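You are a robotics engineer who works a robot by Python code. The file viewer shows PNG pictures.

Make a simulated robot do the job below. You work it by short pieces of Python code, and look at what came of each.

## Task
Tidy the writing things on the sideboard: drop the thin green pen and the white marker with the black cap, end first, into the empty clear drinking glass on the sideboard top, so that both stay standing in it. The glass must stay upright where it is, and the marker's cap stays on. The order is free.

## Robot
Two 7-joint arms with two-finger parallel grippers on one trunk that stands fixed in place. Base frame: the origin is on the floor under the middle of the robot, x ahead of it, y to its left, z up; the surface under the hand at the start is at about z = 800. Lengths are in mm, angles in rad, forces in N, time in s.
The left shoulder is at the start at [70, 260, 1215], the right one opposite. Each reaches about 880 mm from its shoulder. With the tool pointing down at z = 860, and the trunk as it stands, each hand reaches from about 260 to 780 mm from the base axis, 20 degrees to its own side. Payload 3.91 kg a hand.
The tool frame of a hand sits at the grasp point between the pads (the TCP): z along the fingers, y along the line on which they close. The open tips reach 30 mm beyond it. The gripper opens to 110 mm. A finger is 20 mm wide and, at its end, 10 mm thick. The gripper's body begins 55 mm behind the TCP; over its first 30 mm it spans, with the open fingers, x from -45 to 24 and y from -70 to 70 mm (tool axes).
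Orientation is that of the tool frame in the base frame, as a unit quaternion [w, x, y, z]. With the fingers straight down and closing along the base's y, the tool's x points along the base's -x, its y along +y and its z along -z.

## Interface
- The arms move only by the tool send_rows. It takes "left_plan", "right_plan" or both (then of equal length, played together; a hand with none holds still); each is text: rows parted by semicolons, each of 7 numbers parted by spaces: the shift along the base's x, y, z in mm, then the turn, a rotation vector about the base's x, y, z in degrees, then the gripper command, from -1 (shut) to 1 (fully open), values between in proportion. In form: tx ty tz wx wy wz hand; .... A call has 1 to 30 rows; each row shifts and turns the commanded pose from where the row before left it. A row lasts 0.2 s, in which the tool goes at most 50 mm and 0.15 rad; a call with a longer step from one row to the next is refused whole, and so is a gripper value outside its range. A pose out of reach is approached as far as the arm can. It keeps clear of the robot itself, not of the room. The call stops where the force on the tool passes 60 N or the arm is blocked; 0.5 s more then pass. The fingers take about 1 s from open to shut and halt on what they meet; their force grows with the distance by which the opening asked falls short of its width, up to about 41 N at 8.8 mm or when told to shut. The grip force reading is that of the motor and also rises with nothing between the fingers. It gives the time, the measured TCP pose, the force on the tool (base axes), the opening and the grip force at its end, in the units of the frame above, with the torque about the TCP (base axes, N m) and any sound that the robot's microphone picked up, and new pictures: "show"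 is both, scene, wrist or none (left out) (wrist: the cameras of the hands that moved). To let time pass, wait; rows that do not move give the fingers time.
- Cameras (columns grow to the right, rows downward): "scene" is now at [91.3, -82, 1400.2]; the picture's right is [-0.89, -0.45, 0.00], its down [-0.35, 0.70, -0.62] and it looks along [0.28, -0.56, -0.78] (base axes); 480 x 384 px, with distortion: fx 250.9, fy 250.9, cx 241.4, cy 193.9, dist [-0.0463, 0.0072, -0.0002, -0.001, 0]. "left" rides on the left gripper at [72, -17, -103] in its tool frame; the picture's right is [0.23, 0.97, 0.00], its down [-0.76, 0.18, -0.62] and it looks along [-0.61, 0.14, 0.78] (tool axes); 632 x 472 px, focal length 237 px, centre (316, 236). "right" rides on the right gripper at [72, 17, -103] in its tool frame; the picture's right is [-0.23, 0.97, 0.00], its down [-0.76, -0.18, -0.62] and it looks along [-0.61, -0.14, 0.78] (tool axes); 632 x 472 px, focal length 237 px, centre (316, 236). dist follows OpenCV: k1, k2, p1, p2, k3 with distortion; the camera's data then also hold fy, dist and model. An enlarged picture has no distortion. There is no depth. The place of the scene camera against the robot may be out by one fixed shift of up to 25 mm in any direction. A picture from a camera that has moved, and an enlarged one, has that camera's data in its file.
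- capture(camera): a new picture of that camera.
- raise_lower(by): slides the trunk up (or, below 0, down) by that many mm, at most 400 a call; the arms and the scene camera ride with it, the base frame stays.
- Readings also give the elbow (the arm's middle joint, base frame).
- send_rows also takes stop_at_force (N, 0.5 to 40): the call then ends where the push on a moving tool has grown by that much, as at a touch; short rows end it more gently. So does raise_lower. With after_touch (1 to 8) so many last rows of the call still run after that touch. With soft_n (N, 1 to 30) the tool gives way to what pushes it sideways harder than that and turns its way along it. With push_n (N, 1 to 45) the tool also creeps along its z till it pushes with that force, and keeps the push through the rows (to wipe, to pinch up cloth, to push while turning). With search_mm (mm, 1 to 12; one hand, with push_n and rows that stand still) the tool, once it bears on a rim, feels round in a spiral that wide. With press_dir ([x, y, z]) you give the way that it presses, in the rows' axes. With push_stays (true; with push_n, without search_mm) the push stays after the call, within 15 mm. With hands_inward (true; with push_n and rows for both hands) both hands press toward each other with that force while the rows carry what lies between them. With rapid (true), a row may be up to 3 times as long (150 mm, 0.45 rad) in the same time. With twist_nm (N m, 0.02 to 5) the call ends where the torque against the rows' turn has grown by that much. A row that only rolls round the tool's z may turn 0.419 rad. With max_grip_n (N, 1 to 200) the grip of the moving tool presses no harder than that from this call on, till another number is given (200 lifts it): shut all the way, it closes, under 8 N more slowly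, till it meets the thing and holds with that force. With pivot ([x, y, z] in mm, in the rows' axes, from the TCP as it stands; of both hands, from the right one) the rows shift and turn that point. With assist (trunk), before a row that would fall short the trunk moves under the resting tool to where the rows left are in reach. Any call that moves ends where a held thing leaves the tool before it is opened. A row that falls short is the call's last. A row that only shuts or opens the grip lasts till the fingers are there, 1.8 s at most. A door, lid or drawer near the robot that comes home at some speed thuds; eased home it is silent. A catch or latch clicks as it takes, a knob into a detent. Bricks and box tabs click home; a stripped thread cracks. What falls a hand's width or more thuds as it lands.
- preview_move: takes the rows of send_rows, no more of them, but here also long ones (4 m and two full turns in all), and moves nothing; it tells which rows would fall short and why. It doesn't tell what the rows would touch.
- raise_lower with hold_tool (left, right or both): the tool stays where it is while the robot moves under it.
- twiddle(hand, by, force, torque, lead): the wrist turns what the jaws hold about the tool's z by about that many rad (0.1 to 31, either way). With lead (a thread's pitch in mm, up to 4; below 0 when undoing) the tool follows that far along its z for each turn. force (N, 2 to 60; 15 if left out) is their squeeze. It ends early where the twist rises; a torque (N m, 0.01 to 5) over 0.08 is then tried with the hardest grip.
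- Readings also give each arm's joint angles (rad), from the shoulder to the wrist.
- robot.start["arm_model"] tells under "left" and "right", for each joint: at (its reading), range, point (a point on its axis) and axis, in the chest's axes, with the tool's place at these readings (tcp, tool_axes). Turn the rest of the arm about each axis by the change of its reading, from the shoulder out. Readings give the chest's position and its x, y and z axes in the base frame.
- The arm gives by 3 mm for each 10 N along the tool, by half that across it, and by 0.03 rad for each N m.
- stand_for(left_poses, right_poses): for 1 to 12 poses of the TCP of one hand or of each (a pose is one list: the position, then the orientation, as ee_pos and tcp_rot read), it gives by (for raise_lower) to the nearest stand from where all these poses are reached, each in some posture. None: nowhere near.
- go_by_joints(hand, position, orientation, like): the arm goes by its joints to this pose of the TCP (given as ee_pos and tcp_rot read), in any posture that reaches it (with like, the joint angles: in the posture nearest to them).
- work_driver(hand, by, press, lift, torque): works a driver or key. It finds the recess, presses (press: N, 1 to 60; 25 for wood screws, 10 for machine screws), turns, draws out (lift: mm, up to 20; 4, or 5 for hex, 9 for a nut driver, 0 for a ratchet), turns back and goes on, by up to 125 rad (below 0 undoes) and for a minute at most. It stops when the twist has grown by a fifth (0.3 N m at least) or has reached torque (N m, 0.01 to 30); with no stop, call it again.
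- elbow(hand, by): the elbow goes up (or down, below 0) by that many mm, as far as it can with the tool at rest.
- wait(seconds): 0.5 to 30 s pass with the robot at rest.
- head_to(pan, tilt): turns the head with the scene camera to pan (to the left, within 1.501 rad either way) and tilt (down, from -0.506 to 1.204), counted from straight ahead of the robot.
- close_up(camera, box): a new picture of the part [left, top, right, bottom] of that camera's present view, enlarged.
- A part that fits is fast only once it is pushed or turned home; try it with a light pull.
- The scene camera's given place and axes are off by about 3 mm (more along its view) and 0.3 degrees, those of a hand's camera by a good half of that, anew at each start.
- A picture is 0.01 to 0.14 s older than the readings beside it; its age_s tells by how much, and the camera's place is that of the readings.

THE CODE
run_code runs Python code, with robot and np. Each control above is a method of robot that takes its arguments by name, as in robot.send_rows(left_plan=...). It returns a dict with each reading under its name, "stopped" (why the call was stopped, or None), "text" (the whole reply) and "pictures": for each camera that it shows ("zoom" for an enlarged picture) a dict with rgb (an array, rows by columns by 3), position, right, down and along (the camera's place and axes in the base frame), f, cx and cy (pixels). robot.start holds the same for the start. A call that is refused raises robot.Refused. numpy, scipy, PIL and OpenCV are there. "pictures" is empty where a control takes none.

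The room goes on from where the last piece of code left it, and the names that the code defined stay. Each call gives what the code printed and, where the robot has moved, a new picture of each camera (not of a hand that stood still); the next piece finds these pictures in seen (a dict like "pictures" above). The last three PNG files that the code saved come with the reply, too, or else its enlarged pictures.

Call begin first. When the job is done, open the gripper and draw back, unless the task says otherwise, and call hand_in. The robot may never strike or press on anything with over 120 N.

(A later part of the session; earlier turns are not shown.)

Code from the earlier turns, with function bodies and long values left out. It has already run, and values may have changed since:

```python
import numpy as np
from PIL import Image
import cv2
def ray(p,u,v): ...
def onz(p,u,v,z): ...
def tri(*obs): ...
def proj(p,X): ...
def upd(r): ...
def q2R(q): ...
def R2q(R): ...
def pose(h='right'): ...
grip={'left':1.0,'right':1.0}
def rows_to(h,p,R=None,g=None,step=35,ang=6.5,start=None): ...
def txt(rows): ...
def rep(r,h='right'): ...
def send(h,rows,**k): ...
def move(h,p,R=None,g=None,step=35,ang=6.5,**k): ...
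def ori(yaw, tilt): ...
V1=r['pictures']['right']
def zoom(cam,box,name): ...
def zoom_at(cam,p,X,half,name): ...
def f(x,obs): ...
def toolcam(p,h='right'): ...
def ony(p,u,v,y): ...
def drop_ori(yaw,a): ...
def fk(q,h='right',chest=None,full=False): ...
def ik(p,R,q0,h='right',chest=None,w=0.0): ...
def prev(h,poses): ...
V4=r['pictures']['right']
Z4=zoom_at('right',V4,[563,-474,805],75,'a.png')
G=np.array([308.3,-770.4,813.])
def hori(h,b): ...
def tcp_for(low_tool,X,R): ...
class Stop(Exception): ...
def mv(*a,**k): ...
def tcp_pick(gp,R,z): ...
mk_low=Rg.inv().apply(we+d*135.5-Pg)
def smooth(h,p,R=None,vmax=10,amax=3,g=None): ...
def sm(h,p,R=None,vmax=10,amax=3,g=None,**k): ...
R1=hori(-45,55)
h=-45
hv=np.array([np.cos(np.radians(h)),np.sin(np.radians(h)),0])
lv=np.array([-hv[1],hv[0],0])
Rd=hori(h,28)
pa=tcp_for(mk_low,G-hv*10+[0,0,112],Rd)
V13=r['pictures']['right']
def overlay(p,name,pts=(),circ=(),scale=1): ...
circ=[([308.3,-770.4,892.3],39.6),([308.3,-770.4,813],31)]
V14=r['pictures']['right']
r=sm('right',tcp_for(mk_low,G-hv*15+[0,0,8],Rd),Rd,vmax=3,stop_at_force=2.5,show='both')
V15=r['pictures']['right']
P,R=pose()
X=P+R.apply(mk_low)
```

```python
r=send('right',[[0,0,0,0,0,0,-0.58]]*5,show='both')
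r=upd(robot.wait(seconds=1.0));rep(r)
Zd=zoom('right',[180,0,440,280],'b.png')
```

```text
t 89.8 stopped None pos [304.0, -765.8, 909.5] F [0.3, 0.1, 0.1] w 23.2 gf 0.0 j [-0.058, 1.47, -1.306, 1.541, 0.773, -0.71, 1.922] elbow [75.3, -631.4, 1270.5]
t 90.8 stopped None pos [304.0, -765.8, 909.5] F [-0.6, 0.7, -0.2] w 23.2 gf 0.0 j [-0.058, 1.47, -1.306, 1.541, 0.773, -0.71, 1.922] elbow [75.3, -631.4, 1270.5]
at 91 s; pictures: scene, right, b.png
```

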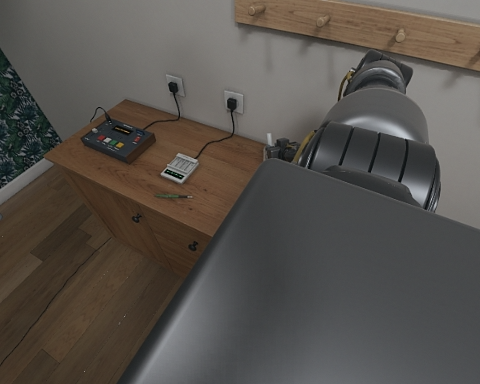

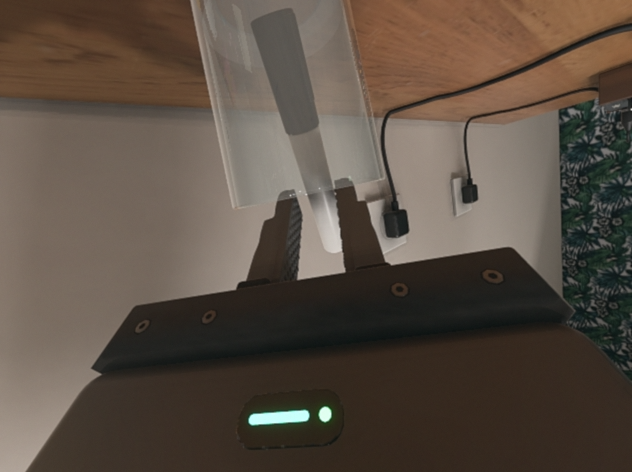

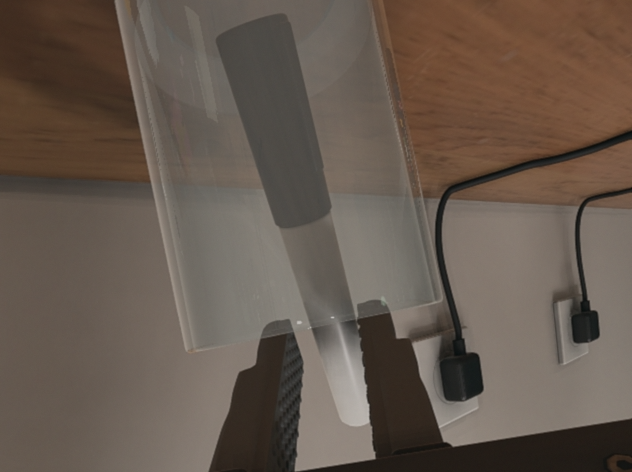

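```python
P,R=pose()
r=sm('right',P-hv*25+[0,0,30],R,vmax=5,stop_at_force=3,show='wrist')
V16=r['pictures']['right']
r=sm('right',[300,-700,1020],hori(-45,50),vmax=20,amax=5)
r=sm('right',[345,-775,1020],ori(-20,0),vmax=20,amax=5,g=0.3,show='both',max_grip_n=200)
V17=r['pictures']['right']
Z17=zoom_at('right',V17,[312,-774,860],70,'a.png')
overlay(Z17,'b.png',[],circ)
```

```text
t 93.2 stopped None pos [288.8, -748.1, 940.5] F [-0.5, 0.2, 0.4] w 23.2 gf 0.0 j [-0.105, 1.553, -1.337, 1.696, 0.895, -0.771, 1.859] elbow [70.0, -639.0, 1304.2]
t 95.1 stopped None pos [299.0, -700.1, 1019.1] F [0.3, 0.2, -0.4] w 23.2 gf 0.1 j [0.014, 1.93, -1.129, 2.033, 0.028, -0.62, 2.393] elbow [82.8, -623.3, 1448.3]
t 98.0 stopped None pos [343.9, -774.8, 1020.8] F [-0.2, 0.2, -0.3] w 71.7 gf 0.1 j [-0.85, 1.976, -0.157, 1.168, -0.632, 0.606, 1.99] elbow [200.0, -610.5, 1409.8]
at 98 s; pictures: scene, right, a.png, b.png
```

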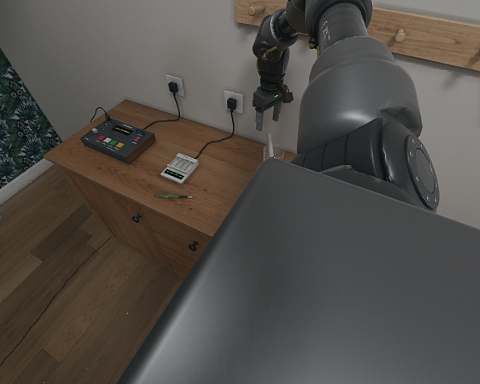

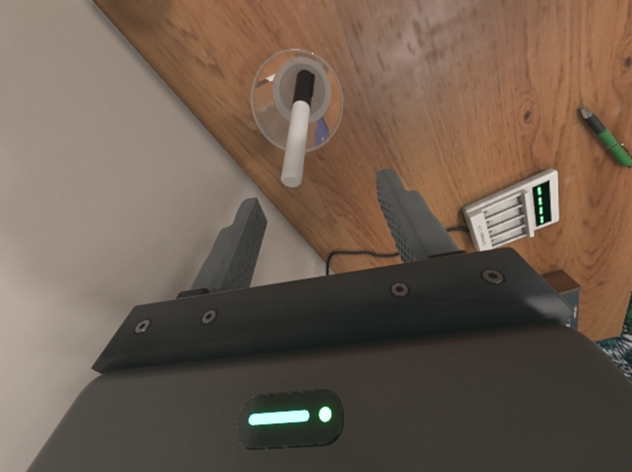

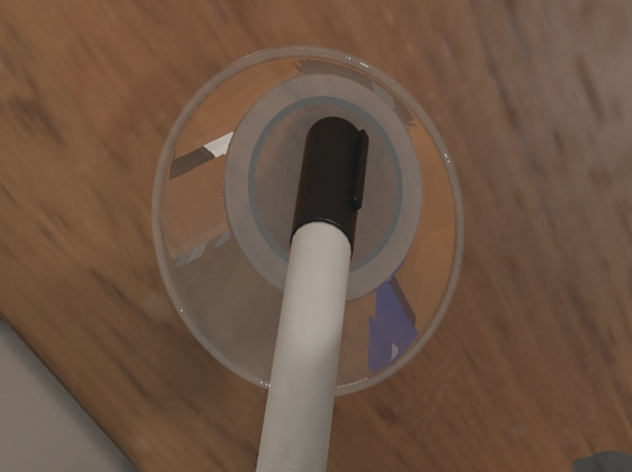

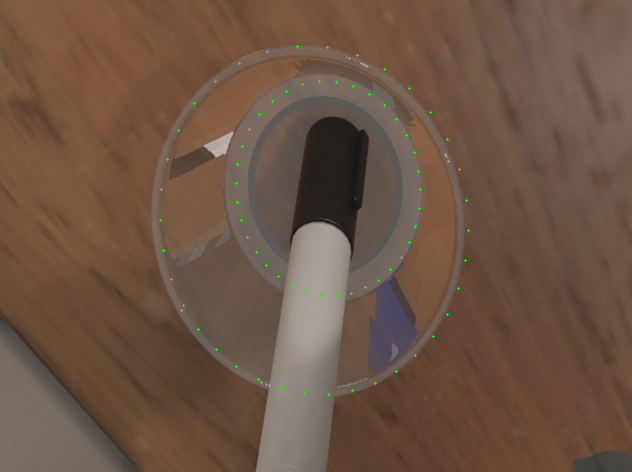

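```python
for n,X in dict(bot=onz(Z17,332,140,818),top=onz(V17,291,181,935),rimx=onz(Z17,303,385,896)).items(): print(n,X,(X-G)@hv,(X-G)@lv)
ptip=np.array([501.8,-502.8,804.7]);pbtn=np.array([631.2,-444.4,804.7]);dp=(pbtn-ptip)/np.linalg.norm(pbtn-ptip)
yawp=np.degrees(np.arctan2(-dp[1],-dp[0]))%360;print(yawp,np.linalg.norm(pbtn-ptip))
Rp=ori(yawp,3)
pq=tcp_pick(ptip+dp*47,Rp,830.5);print(pq)
path=[([380,-580,1000],ori(0,-10)),([400,-560,990],ori(90,0)),([450,-530,960],ori(180,0)),(pq+[0,0,70],Rp),(pq,Rp),(pq+[0,0,40],Rp),([400,-580,880],Rp),([380,-590,880],ori(110,0)),([360,-590,880],ori(20,0)),([335,-590,880],ori(-40,0)),([345,-620,930],R1),([335,-650,1015],Rd),([308,-770,1040],Rd),([308,-770,920],Rd)]
print(prev('right',path[:7]))
for q0 in ([-0.8,2,0,1.6,-0.6,0.3,-1],[0.8,1.2,-1,1.5,-1,0,-1.5]):
    q,e,mg=ik(pq,Rp,np.array(q0),w=1.0);print(' '.join('%.2f'%x for x in q),'err %.1f mg %.2f'%(e,mg),'elbow',fk(q,full=True)[2][3])
```

```text
bot [ 296. -760.  818.] -16.04490080621325 -1.279667979573701
top [ 346.6 -803.5  935. ] 50.474407045881065 3.621421669052201
rimx [ 335.7 -793.9  896. ] 36.00657852437266 2.738359929412488
204.29031134214287 141.96802456891487
[ 543.4 -484.   830.5]
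right hand would fall short: row 4, 5, 6, 7 (row 4: joint 1 at its end (1 is at the shoulder); short by 101.0 mm and 0.349 rad; another posture of the arm reaches the last pose; with assist the robot looks for a place from which the rows are in reach)
-1.15 2.46 -0.00 1.72 -0.11 0.05 -1.09 err 134.9 mg 0.00 elbow [ 350.7 -497.9 1430.8]
1.15 0.79 -1.72 1.00 -0.98 -0.01 -1.77 err 0.0 mg 0.48 elbow [ 330.  -506.8 1217. ]
at 98 s; pictures: scene
```

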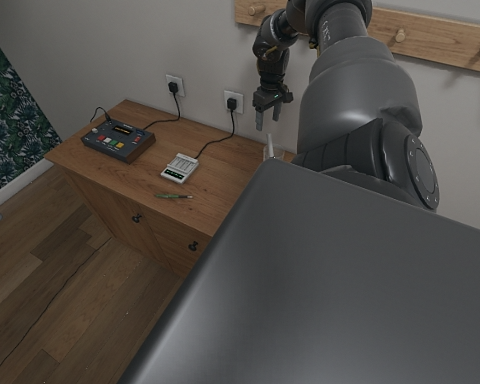

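```python
r=mv('right',[380,-580,1030],ori(0,-5),g=-0.4)
pt=np.array([440,-520,1000.]);Rt=ori(yawp,8)
q,e,mg=ik(pt,Rt,np.array([0.8,1.3,-1.2,1.8,-1,-0.1,-1.5]),w=0.2);print(q*100,e,mg)
r=upd(robot.go_by_joints(hand='right',position=list(pt),orientation=[float(x) for x in R2q(Rt)],like=[float(x) for x in q]));rep(r)
Rp=ori(yawp,1);pq=tcp_pick(ptip+dp*47,Rp,830.5)
path=[(pq+[0,0,70],Rp),(pq,Rp),(pq+[0,0,40],Rp),([400,-580,880],Rp),([380,-590,880],ori(110,0)),([360,-590,880],ori(20,0)),([335,-590,880],ori(-40,0)),([345,-620,930],R1),([335,-650,1015],Rd),([308,-770,1040],Rd),([308,-770,920],Rd)]
print(prev('right',path))
```

```text
t 99.7 stopped None pos [380.4, -578.8, 1028.2] F [-0.4, 0.2, -1.4] w 32.8 gf 0.2 j [-0.583, 2.028, -0.126, 1.901, -0.668, 0.094, 2.082] elbow [183.7, -600.5, 1456.3]
[ 142.   131.5 -165.6  178.1 -121.2   -8.9 -154.8] 0.0010168015668047374 0.254425133095072
t 104.0 stopped None pos [439.9, -520.1, 1000.2] F [-0.2, 1.4, -0.2] w 32.8 gf 0.1 j [1.299, 1.311, -1.511, 1.77, -1.244, -0.11, -1.564] elbow [192.9, -618.0, 1311.8]
every row is in reach
at 104 s; pictures: scene, right
```

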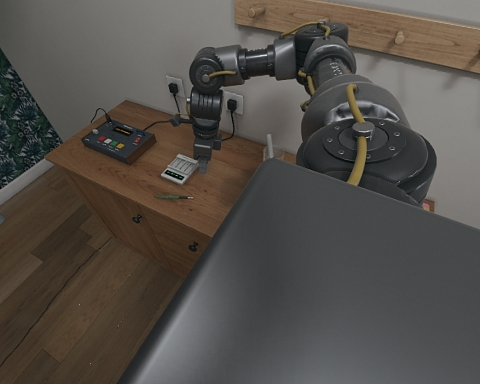

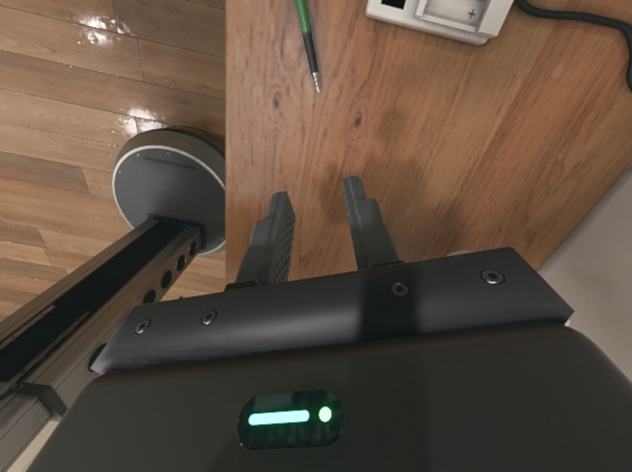

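```python
r=sm('right',pq+[0,0,70],Rp,vmax=25)
r=sm('right',pq+[0,0,20],Rp,vmax=10,show='both')
V18=r['pictures']['right']
Z18=zoom('right',[190,0,430,280],'a.png')
print(proj(Z18,ptip),proj(Z18,ptip+dp*47),proj(Z18,pbtn))
P,R=pose();print(R.inv().apply(ptip-P),R.inv().apply(pbtn-P))
```

```text
t 106.0 stopped None pos [543.1, -483.1, 900.6] F [0.7, -0.3, -0.2] w 32.8 gf 0.1 j [1.236, 0.862, -1.588, 1.147, -1.218, -0.08, -1.723] elbow [322.8, -528.2, 1245.1]
t 108.0 stopped None pos [545.2, -483.2, 848.8] F [-1.3, -0.2, -0.4] w 32.8 gf 0.0 j [1.154, 0.796, -1.614, 1.011, -1.108, -0.068, -1.787] elbow [328.8, -510.7, 1218.1]
[344.3 406.7] [321.3 319.6] [237.9   4.6]
[-48.4  -0.2  43.3] [93.6 -0.3 45.7]
at 108 s; pictures: scene, right, a.png
```

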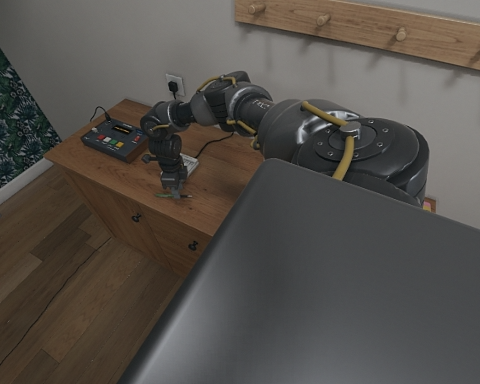

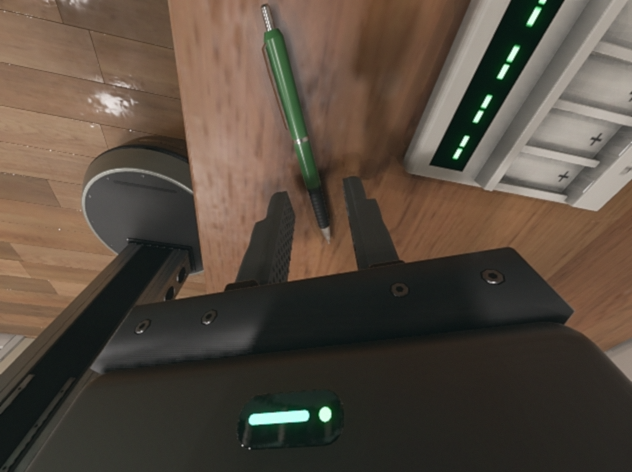

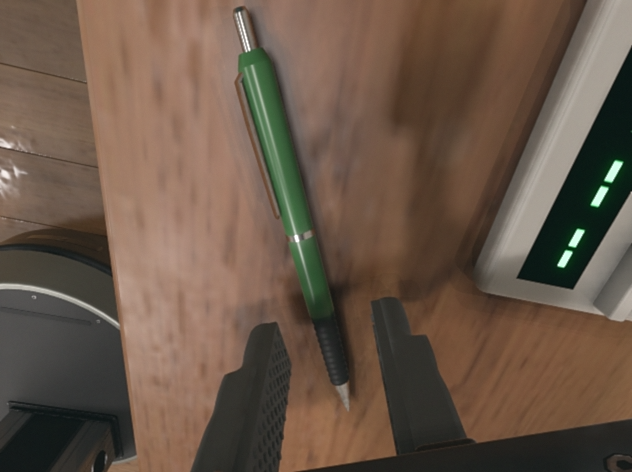

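```python
ptip=onz(Z18,348,411,804.7);pbtn=onz(Z18,240,10,804.7);gend=onz(Z18,323,317,804.7);print(ptip,pbtn,gend,np.linalg.norm(gend-ptip),np.linalg.norm(pbtn-ptip))
print('dia',np.linalg.norm(onz(Z18,297,275,804.7)-onz(Z18,324,269,804.7)),np.linalg.norm(onz(Z18,319,345,804.7)-onz(Z18,343,340,804.7)))
dp=(pbtn-ptip)/np.linalg.norm(pbtn-ptip)
pq=tcp_pick(ptip+dp*47,Rp,830.5);print(pq)
r=sm('right',pq+[0,0,7],Rp,vmax=5)
g=grip['right']
r=send('right',[[0,0,-1.2,0,0,0,g]]*10,stop_at_force=3,show='wrist')
P,R=pose();print(R.inv().apply(ptip-P),R.inv().apply(pbtn-P))
Z19=zoom('right',[190,0,430,280],'a.png')
```

```text
[ 499.5 -505.1  804.7] [ 630.3 -445.   804.7] [ 545.9 -484.   804.7] 51.01651632641317 143.9324611380366
dia 10.530734189817444 10.468667424013232
[ 541.8 -485.7  830.5]
t 109.1 stopped None pos [542.7, -486.8, 837.9] F [0.1, 0.3, 0.5] w 32.8 gf 0.1 j [1.133, 0.794, -1.616, 0.991, -1.08, -0.051, -1.808] elbow [328.8, -510.6, 1211.9]
t 111.7 stopped stopped in row 10 (right hand): the force on the tool changed by as much as was asked; the commanded pose now lies on the row's line, as far along as the tool got pos [541.8, -486.1, 830.0] F [-0.6, -0.3, 0.5] w 32.8 gf 0.0 j [1.117, 0.782, -1.62, 0.965, -1.061, -0.045, -1.819] elbow [327.7, -504.6, 1205.7]
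[-47.    0.1  24.1] [96.9 -1.1 27.7]
at 112 s; pictures: scene, right, a.png
```

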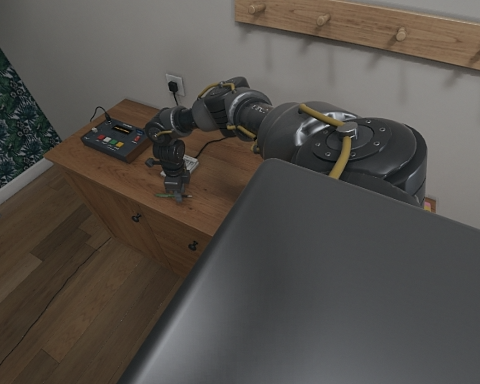

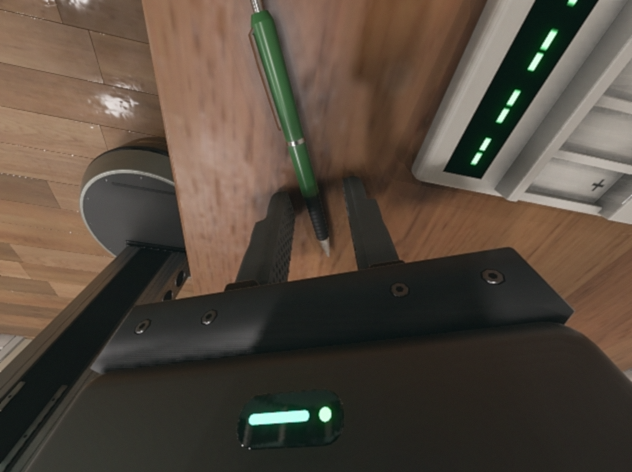

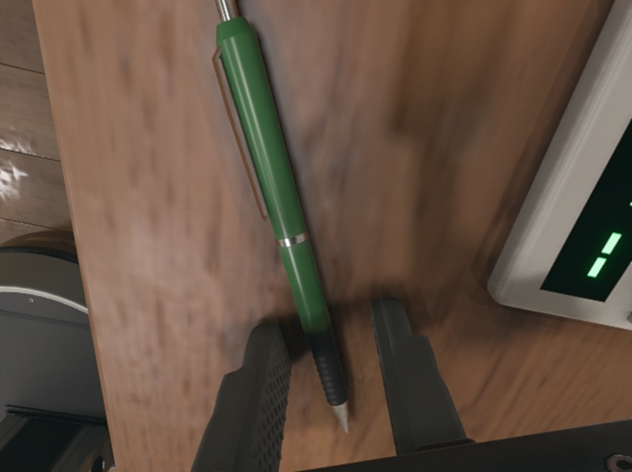

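```python
r=send('right',[[0,0,0.3,0,0,0,-0.55],[0,0,0,0,0,0,-0.72],[0,0,0,0,0,0,-0.72]])
r=send('right',[[0,0,0,0,0,0,-1]]*3,max_grip_n=32)
Pg,Rg=pose()
Za=zoom('right',[200,0,420,280],'a.png')
r=send('right',[[0,0,3,0,0,0,-1]]*5)
r=upd(robot.wait(seconds=4));rep(r)
Zb=zoom('right',[200,0,420,280],'b.png')
pn_low=Rg.inv().apply(pbtn-Pg);pn_top=Rg.inv().apply(ptip-Pg);print(pn_low,pn_top)
```

```text
t 113.0 stopped None pos [541.7, -485.9, 830.2] F [0.9, 0.3, 0.0] w 15.4 gf 0.0 j [1.117, 0.784, -1.62, 0.969, -1.061, -0.047, -1.815] elbow [327.7, -504.6, 1205.7]
t 114.8 stopped None pos [541.8, -486.4, 830.2] F [1.0, 0.2, -0.8] w 9.2 gf 28.8 j [1.117, 0.782, -1.62, 0.969, -1.063, -0.047, -1.815] elbow [327.7, -504.6, 1205.7]
t 116.3 stopped None pos [541.9, -486.0, 846.2] F [1.0, -1.0, -0.4] w 9.2 gf 28.8 j [1.141, 0.805, -1.611, 1.012, -1.094, -0.058, -1.798] elbow [326.8, -512.5, 1214.9]
t 120.3 stopped None pos [543.1, -484.9, 846.2] F [-0.3, 0.1, -0.2] w 9.2 gf 28.3 j [1.143, 0.799, -1.613, 1.005, -1.096, -0.058, -1.799] elbow [330.7, -510.1, 1214.7]
[97.1 -1.3 27.6] [-46.8  -0.2  24.5]
at 120 s; pictures: scene, right, a.png, b.png
```

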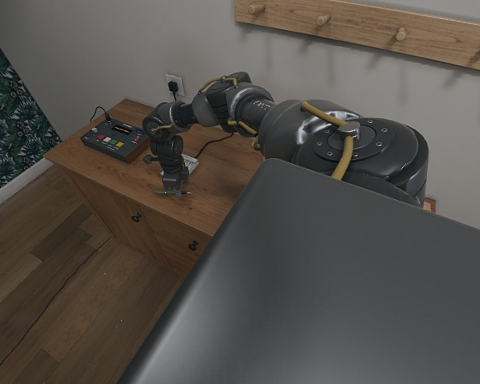

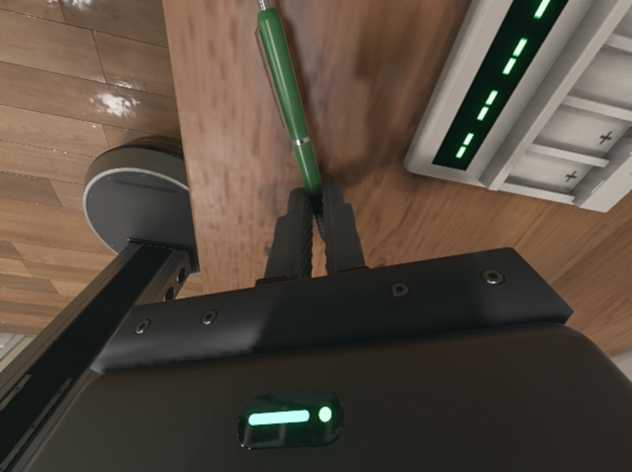

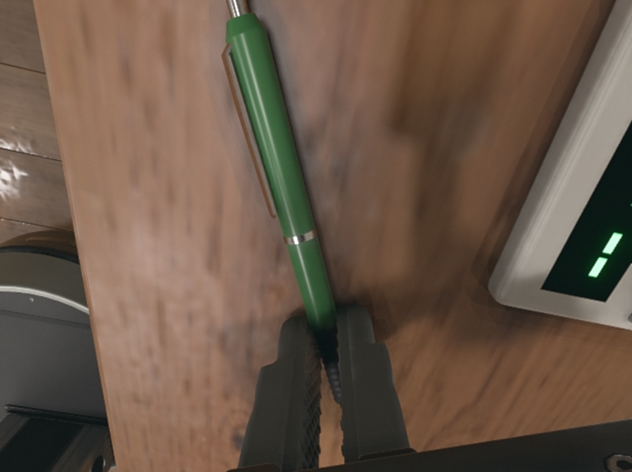

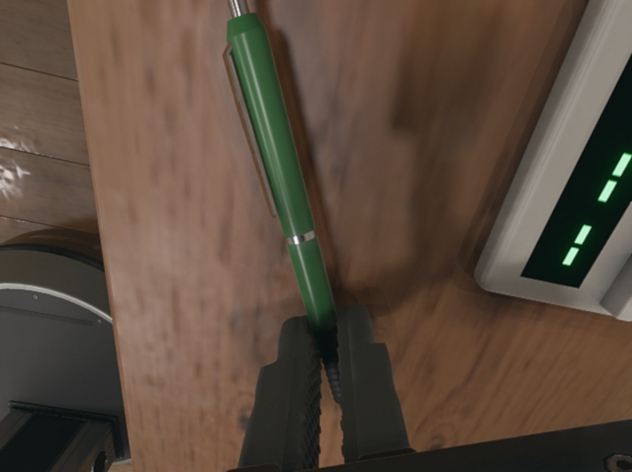

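```python
pn_low[1]=0;pn_top[1]=0
r=sm('right',pq+[0,0,40],Rp,vmax=8)
r=sm('right',[400,-570,875],Rp,vmax=12)
r=sm('right',[385,-575,875],ori(110,0),amax=6)
r=sm('right',[365,-580,875],ori(20,0),amax=6)
r=sm('right',[335,-590,875],ori(-40,0),amax=5)
r=sm('right',[345,-620,940],R1,show='both')
Zc=zoom('right',[200,0,420,280],'a.png')
V20=r['pictures']['right']
```

```text
t 122.2 stopped None pos [540.1, -486.9, 869.3] F [0.7, 0.0, -0.6] w 9.2 gf 28.5 j [1.18, 0.838, -1.599, 1.08, -1.15, -0.075, -1.766] elbow [323.9, -519.5, 1233.1]
t 126.1 stopped None pos [402.1, -569.7, 873.8] F [-0.6, 0.7, 0.6] w 9.2 gf 28.4 j [1.038, 1.244, -1.574, 1.497, -1.031, -0.127, -1.778] elbow [201.0, -607.4, 1259.0]
t 130.3 stopped None pos [382.4, -574.6, 877.5] F [-0.3, -0.1, -0.1] w 9.2 gf 29.0 j [0.929, 1.285, -1.438, 1.541, -1.077, -0.155, -0.145] elbow [183.5, -616.9, 1256.4]
t 134.2 stopped None pos [366.2, -580.4, 873.6] F [-0.6, 1.2, 0.3] w 9.2 gf 28.7 j [0.766, 1.309, -1.257, 1.559, -1.1, -0.18, 1.396] elbow [163.2, -615.9, 1251.0]
t 137.2 stopped None pos [334.2, -589.7, 874.7] F [0.0, 0.3, -0.6] w 9.2 gf 28.8 j [0.651, 1.381, -1.211, 1.625, -1.03, -0.182, 2.429] elbow [140.0, -624.7, 1265.4]
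t 140.7 stopped None pos [346.3, -621.1, 939.8] F [0.4, 0.6, -1.3] w 9.2 gf 28.4 j [0.497, 1.588, -1.281, 2.016, -0.447, -0.815, 2.463] elbow [89.0, -638.6, 1321.8]
at 141 s; pictures: scene, right, a.png
```

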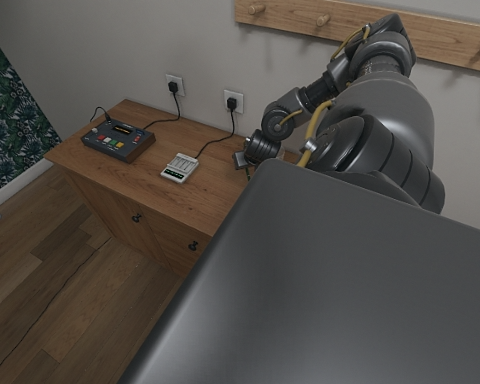

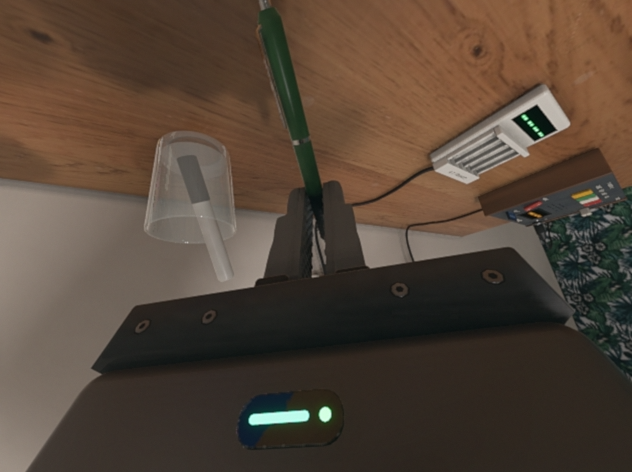

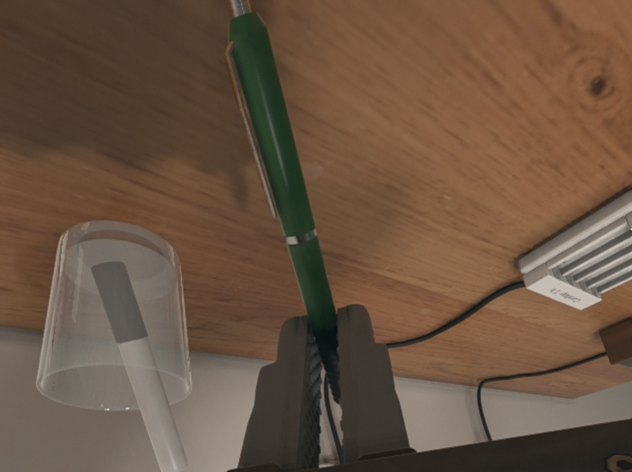

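```python
Rd2=hori(-45,14)
tgt=G-hv*13-lv*18
pa=tcp_for(pn_low,tgt+[0,0,110],Rd2);pe=tcp_for(pn_low,tgt+[0,0,3],Rd2);print(pa,pe)
print(prev('right',[([320,-660,1025],hori(-45,22)),(pa,Rd2),(pe,Rd2),(pe-hv*40+[0,0,30],Rd2)]))
r=sm('right',[320,-660,1025],hori(-45,22))
r=sm('right',pa,Rd2,show='both')
P,R=pose();X=P+R.apply(pn_low);print(X,(X-G)@hv,(X-G)@lv)
```

```text
[ 284.1 -771.6 1023.9] [ 284.1 -771.6  916.9]
every row is in reach
t 144.9 stopped None pos [318.9, -658.2, 1025.8] F [0.4, 0.9, -1.1] w 9.2 gf 28.7 j [-0.354, 1.525, -1.005, 2.115, 1.463, -0.948, 1.112] elbow [72.4, -637.5, 1290.9]
t 148.2 stopped None pos [283.6, -772.4, 1021.9] F [0.2, 0.3, 0.4] w 9.2 gf 28.6 j [-0.45, 1.609, -1.119, 1.712, 1.328, -0.798, 1.663] elbow [73.9, -636.3, 1323.3]
[ 285.7 -775.   921. ] -12.733795203115404 -19.211942313461353
at 148 s; pictures: scene, right
```

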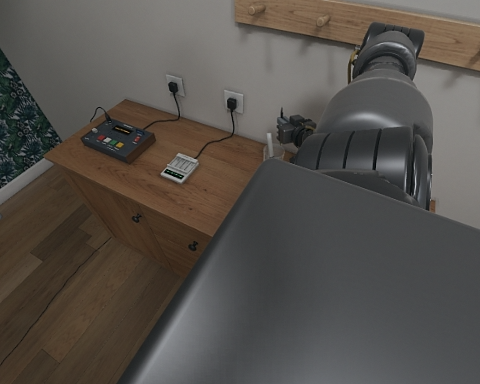

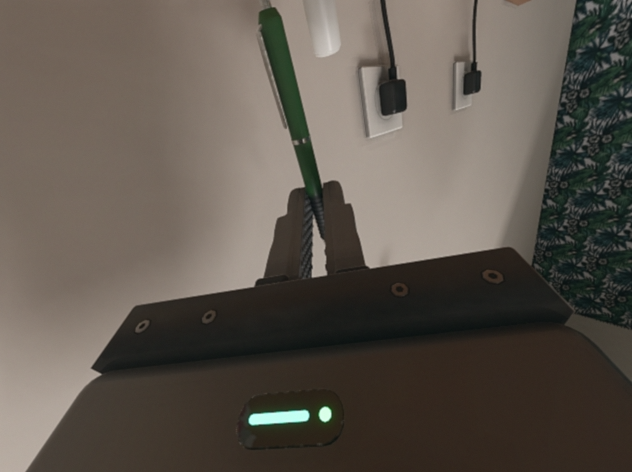

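```python
Zc=zoom('right',[200,0,420,280],'c.png');Tc=toolcam(Zc)
print(onz(Tc,239,8,27.3),onz(Tc,301,238,26.2))
r=sm('right',tcp_for(pn_low,tgt+lv*0.7+[0,0,50],Rd2),Rd2,vmax=5,stop_at_force=2.5,show='both')
V21=r['pictures']['right'];P,R=pose()
overlay(V21,'a.png',[P+R.apply(pn_low)],circ);X=P+R.apply(pn_low);print(X,(X-G)@hv,(X-G)@lv)
```

```text
[90.5  0.4 27.3] [37.   0.8 26.2]
t 151.6 stopped None pos [286.0, -771.2, 964.8] F [0.5, 0.7, 0.3] w 9.2 gf 29.2 j [-0.387, 1.435, -1.066, 1.56, 1.232, -0.74, 1.635] elbow [54.1, -630.7, 1260.7]
[ 288.  -773.6  863.9] -12.12141883538164 -16.646879123189535
at 152 s; pictures: scene, right, c.png, a.png
```

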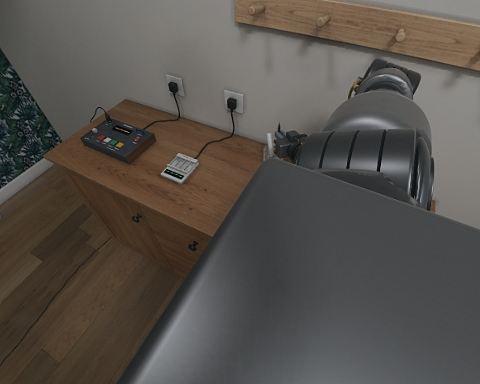

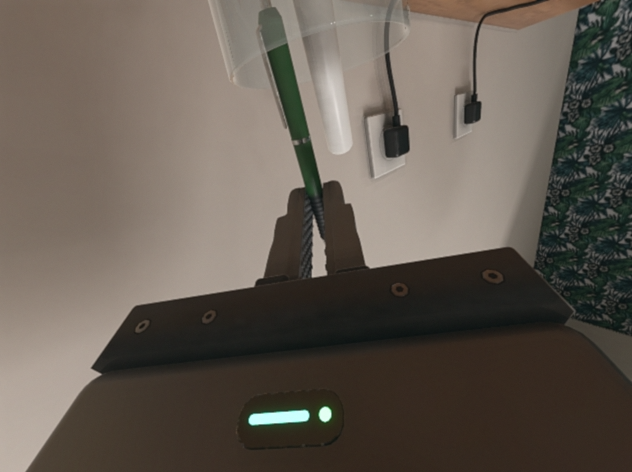

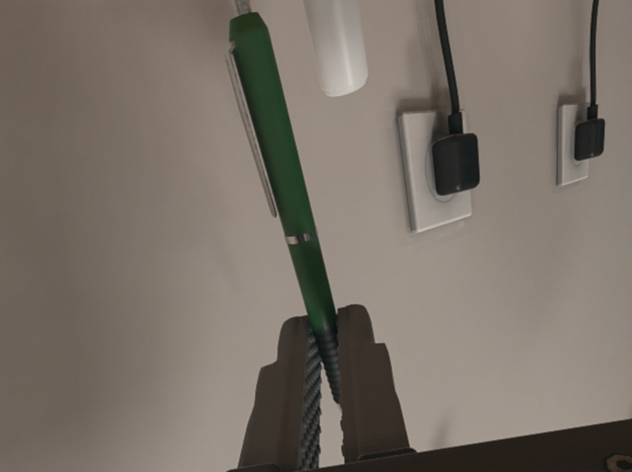

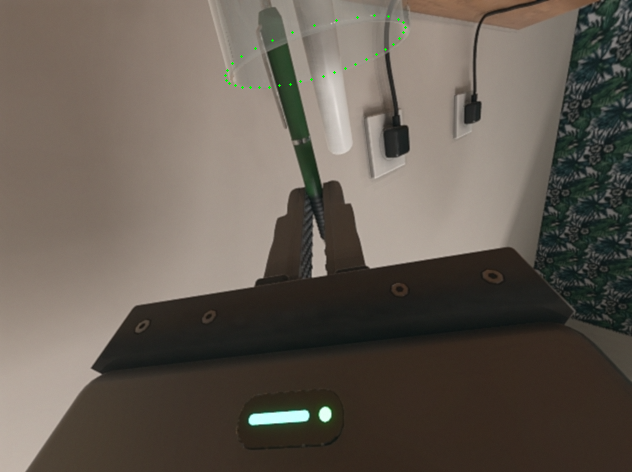

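```python
r=sm('right',tcp_for(pn_low,tgt+[0,0,4.5],Rd2),Rd2,vmax=3,stop_at_force=2.5,show='both')
V22=r['pictures']['right'];P,R=pose()
overlay(V22,'a.png',[P+R.apply(pn_low)],circ);X=P+R.apply(pn_low);print(X,(X-G)@hv,(X-G)@lv)
Zd=zoom('right',[180,0,440,280],'b.png')
```

```text
t 155.6 stopped None pos [284.0, -770.3, 917.4] F [-0.8, 0.2, -0.4] w 9.2 gf 28.5 j [-0.344, 1.299, -1.047, 1.4, 1.168, -0.661, 1.653] elbow [43.7, -615.9, 1212.5]
[ 286.6 -772.5  816.5] -13.879214435997527 -16.855568056271935
at 156 s; pictures: scene, right, a.png, b.png
```

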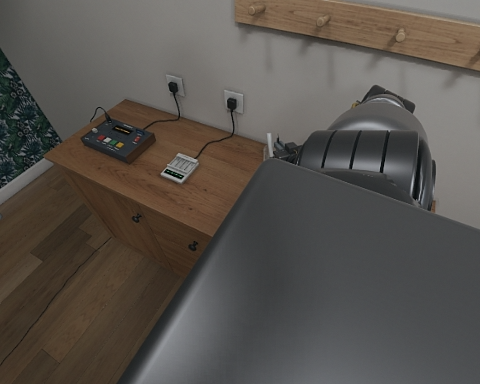

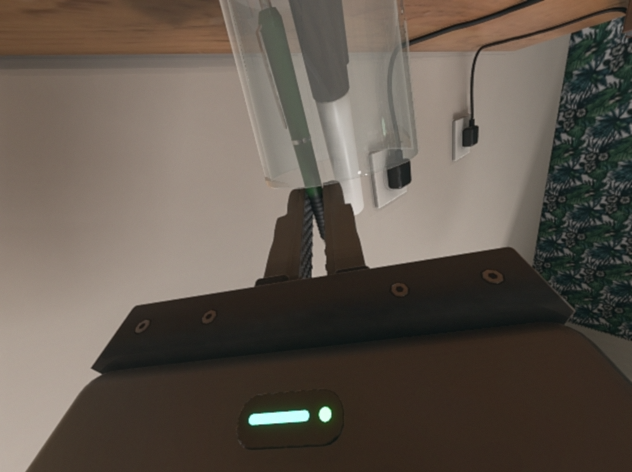

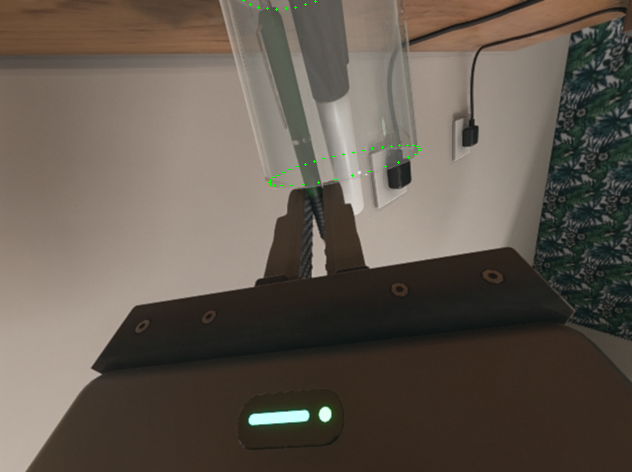

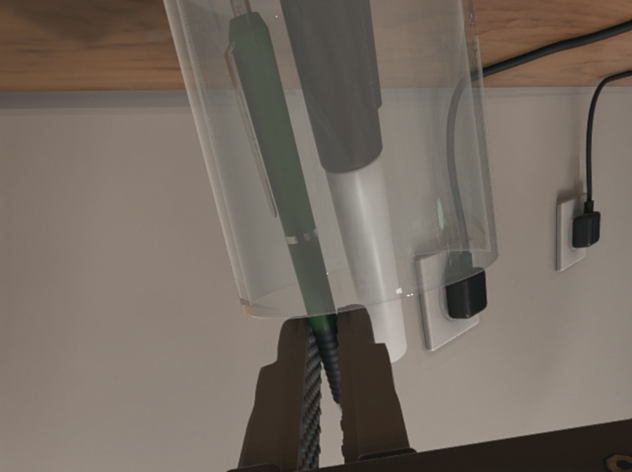

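```python
r=send('right',[[0,0,0,0,0,0,-0.7]]*5,show='both')
r=upd(robot.wait(seconds=1.5));rep(r)
Zd=zoom('right',[180,0,440,280],'b.png')
```

```text
t 157.1 stopped None pos [284.4, -771.8, 918.0] F [0.2, 0.3, 0.1] w 17.1 gf 0.0 j [-0.342, 1.299, -1.045, 1.4, 1.164, -0.663, 1.653] elbow [43.7, -615.9, 1212.5]
t 158.6 stopped None pos [284.4, -771.8, 918.0] F [-0.7, 0.3, 0.2] w 17.1 gf 0.1 j [-0.342, 1.299, -1.045, 1.4, 1.164, -0.663, 1.653] elbow [43.7, -615.9, 1212.5]
at 159 s; pictures: scene, right, b.png
```

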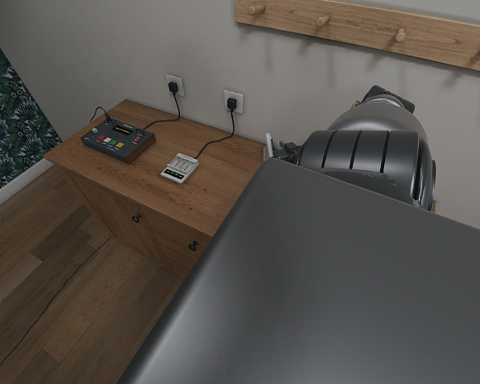

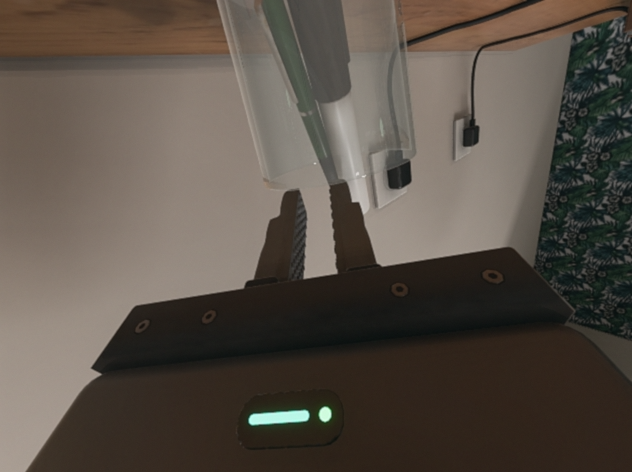

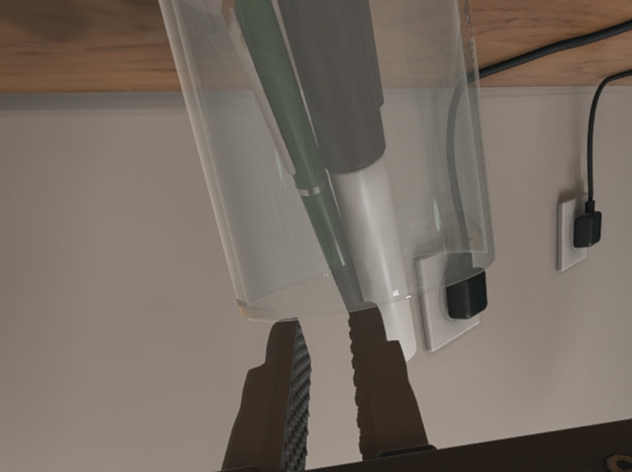

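```python
P,R=pose()
r=sm('right',P-hv*35+[0,0,25],R,vmax=5,stop_at_force=3)
r=sm('right',[300,-660,990],hori(-55,55),vmax=15,amax=4,max_grip_n=200)
r=send('right',[[0,0,0,0,0,0,1]]*3,show='wrist')
V23=r['pictures']['right'];Z23=zoom_at('right',V23,[315,-777,865],85,'a.png')
r=sm('right',[345,-765,1030],ori(-20,0),vmax=20,amax=5)
r=upd(robot.wait(seconds=3))
V24=robot.capture(camera='right')['pictures']['right']
Z24=zoom_at('right',V24,[318,-780,880],80,'b.png')
overlay(Z24,'c.png',[],circ)
```

```text
t 161.1 stopped None pos [258.4, -745.8, 944.5] F [-0.5, 0.4, -0.3] w 17.1 gf 0.1 j [-0.436, 1.356, -1.073, 1.571, 1.363, -0.714, 1.525] elbow [39.1, -626.4, 1232.6]
t 164.1 stopped None pos [300.2, -660.3, 989.3] F [-0.5, 0.1, -1.0] w 17.1 gf 0.1 j [-0.367, 1.901, -0.703, 2.091, -0.262, -0.747, 2.796] elbow [128.9, -624.4, 1430.0]
t 165.6 stopped None pos [300.1, -660.4, 989.5] F [-0.3, 0.4, -0.9] w 110.1 gf 0.1 j [-0.368, 1.901, -0.691, 2.091, -0.283, -0.745, 2.803] elbow [132.2, -626.0, 1426.6]
t 168.5 stopped None pos [345.9, -765.9, 1028.5] F [0.9, -0.3, 0.6] w 110.1 gf 0.1 j [-0.799, 2.077, -0.396, 1.272, -0.358, 0.634, 2.19] elbow [213.9, -595.5, 1439.4]
at 172 s; pictures: scene, right, a.png, b.png, c.png
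```

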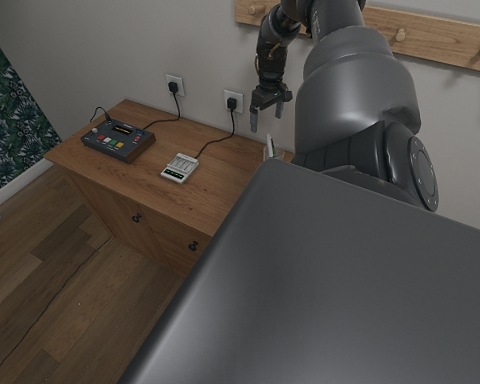

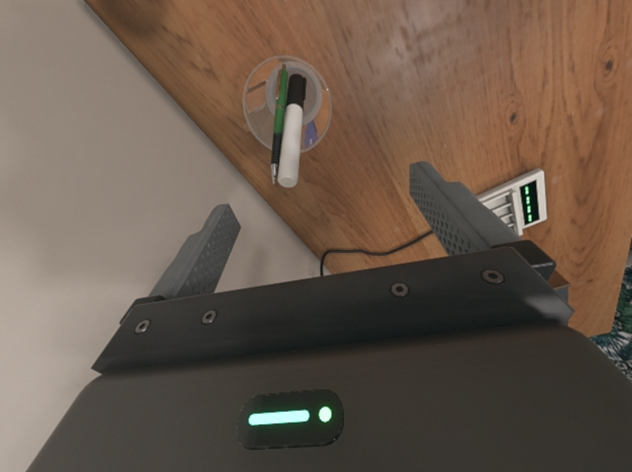

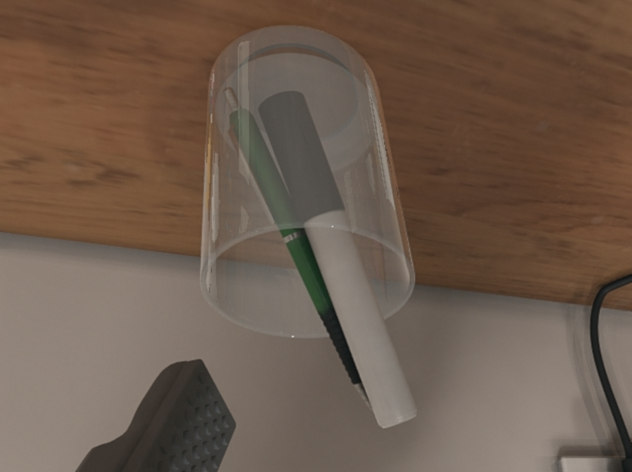

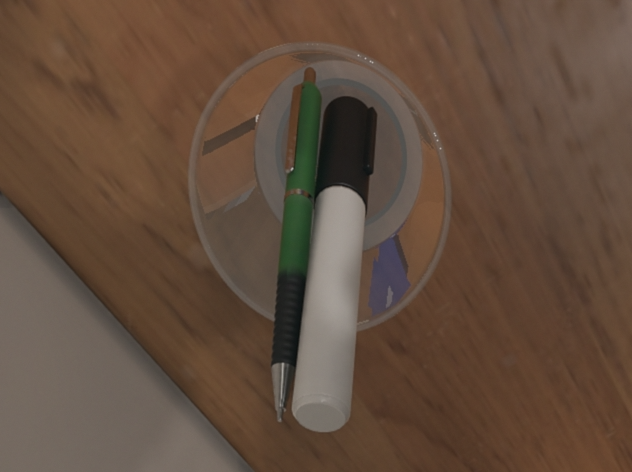

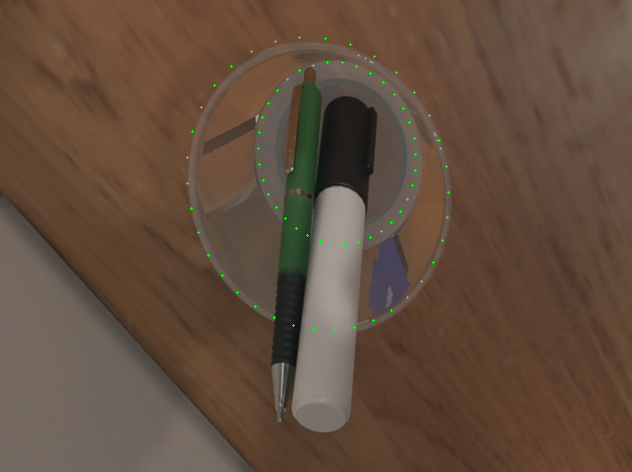

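```python
pb=tri((Z23,228,89),(Z24,311,70));pt_=tri((Z23,372,412),(Z24,280,421));mb=tri((Z23,282,105),(Z24,346,117));mt=tri((Z23,397,420),(Z24,321,414))
for n,b_,t_ in(('pen',pb,pt_),('marker',mb,mt)):
    v=t_[0]-b_[0];print(n,b_,t_,'len',np.linalg.norm(v),'lean',np.degrees(np.arccos(v[2]/np.linalg.norm(v))))
r=sm('right',[330,-600,1110],ori(0,10),vmax=25,amax=5)
r=upd(robot.wait(seconds=3))
V25=robot.capture(camera='right')['pictures']['right']
overlay(V25,'a.png',[onz(V1,327,70,800),onz(V1,383,56,800),onz(V1,175,68,800),onz(V4,*proj(V4,onz(Z4,495,138,800)),800)],circ)
```

```text
pen (array([ 280. , -761.1,  815. ]), array([0.1, 0.1])) (array([ 346.6, -813.2,  926.2]), array([1.8, 1.8])) len 139.73046393447734 lean 37.23801137071953
marker (array([ 299.2, -758.3,  819.8]), array([0.6, 0.6])) (array([ 350. , -797.1,  936. ]), array([0.4, 0.4])) len 132.61621796922594 lean 28.798224673900986
t 174.0 stopped None pos [330.2, -599.9, 1109.6] F [-0.5, 0.4, -0.4] w 110.1 gf 0.1 j [-0.48, 2.353, -0.403, 1.906, -0.606, 0.468, 2.115] elbow [212.4, -536.1, 1550.6]
at 177 s; pictures: scene, right, a.png
```

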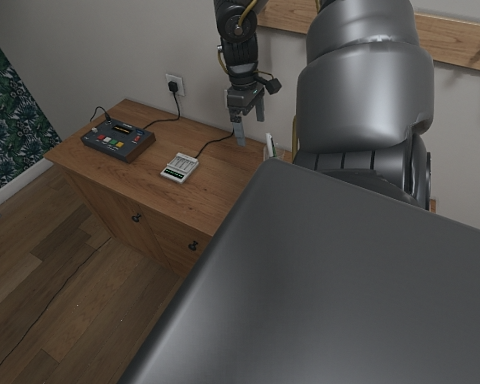

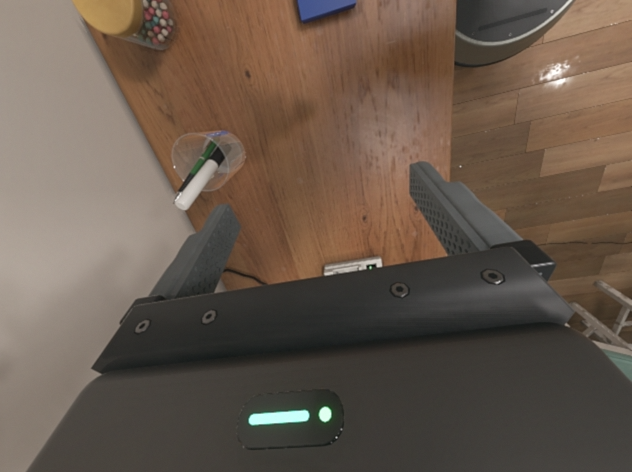

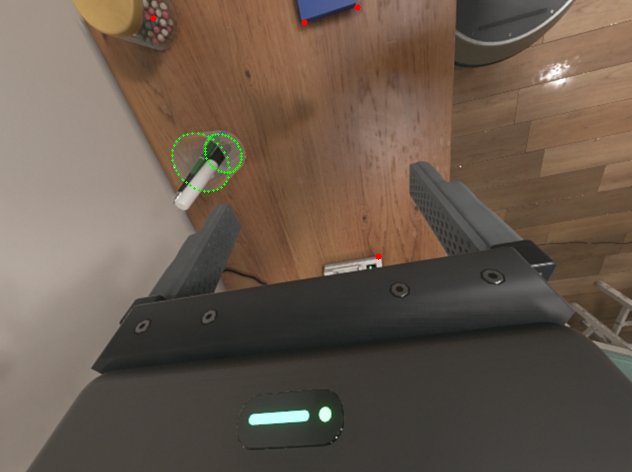

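Request:
hand_in()

```text
Handed in.
```

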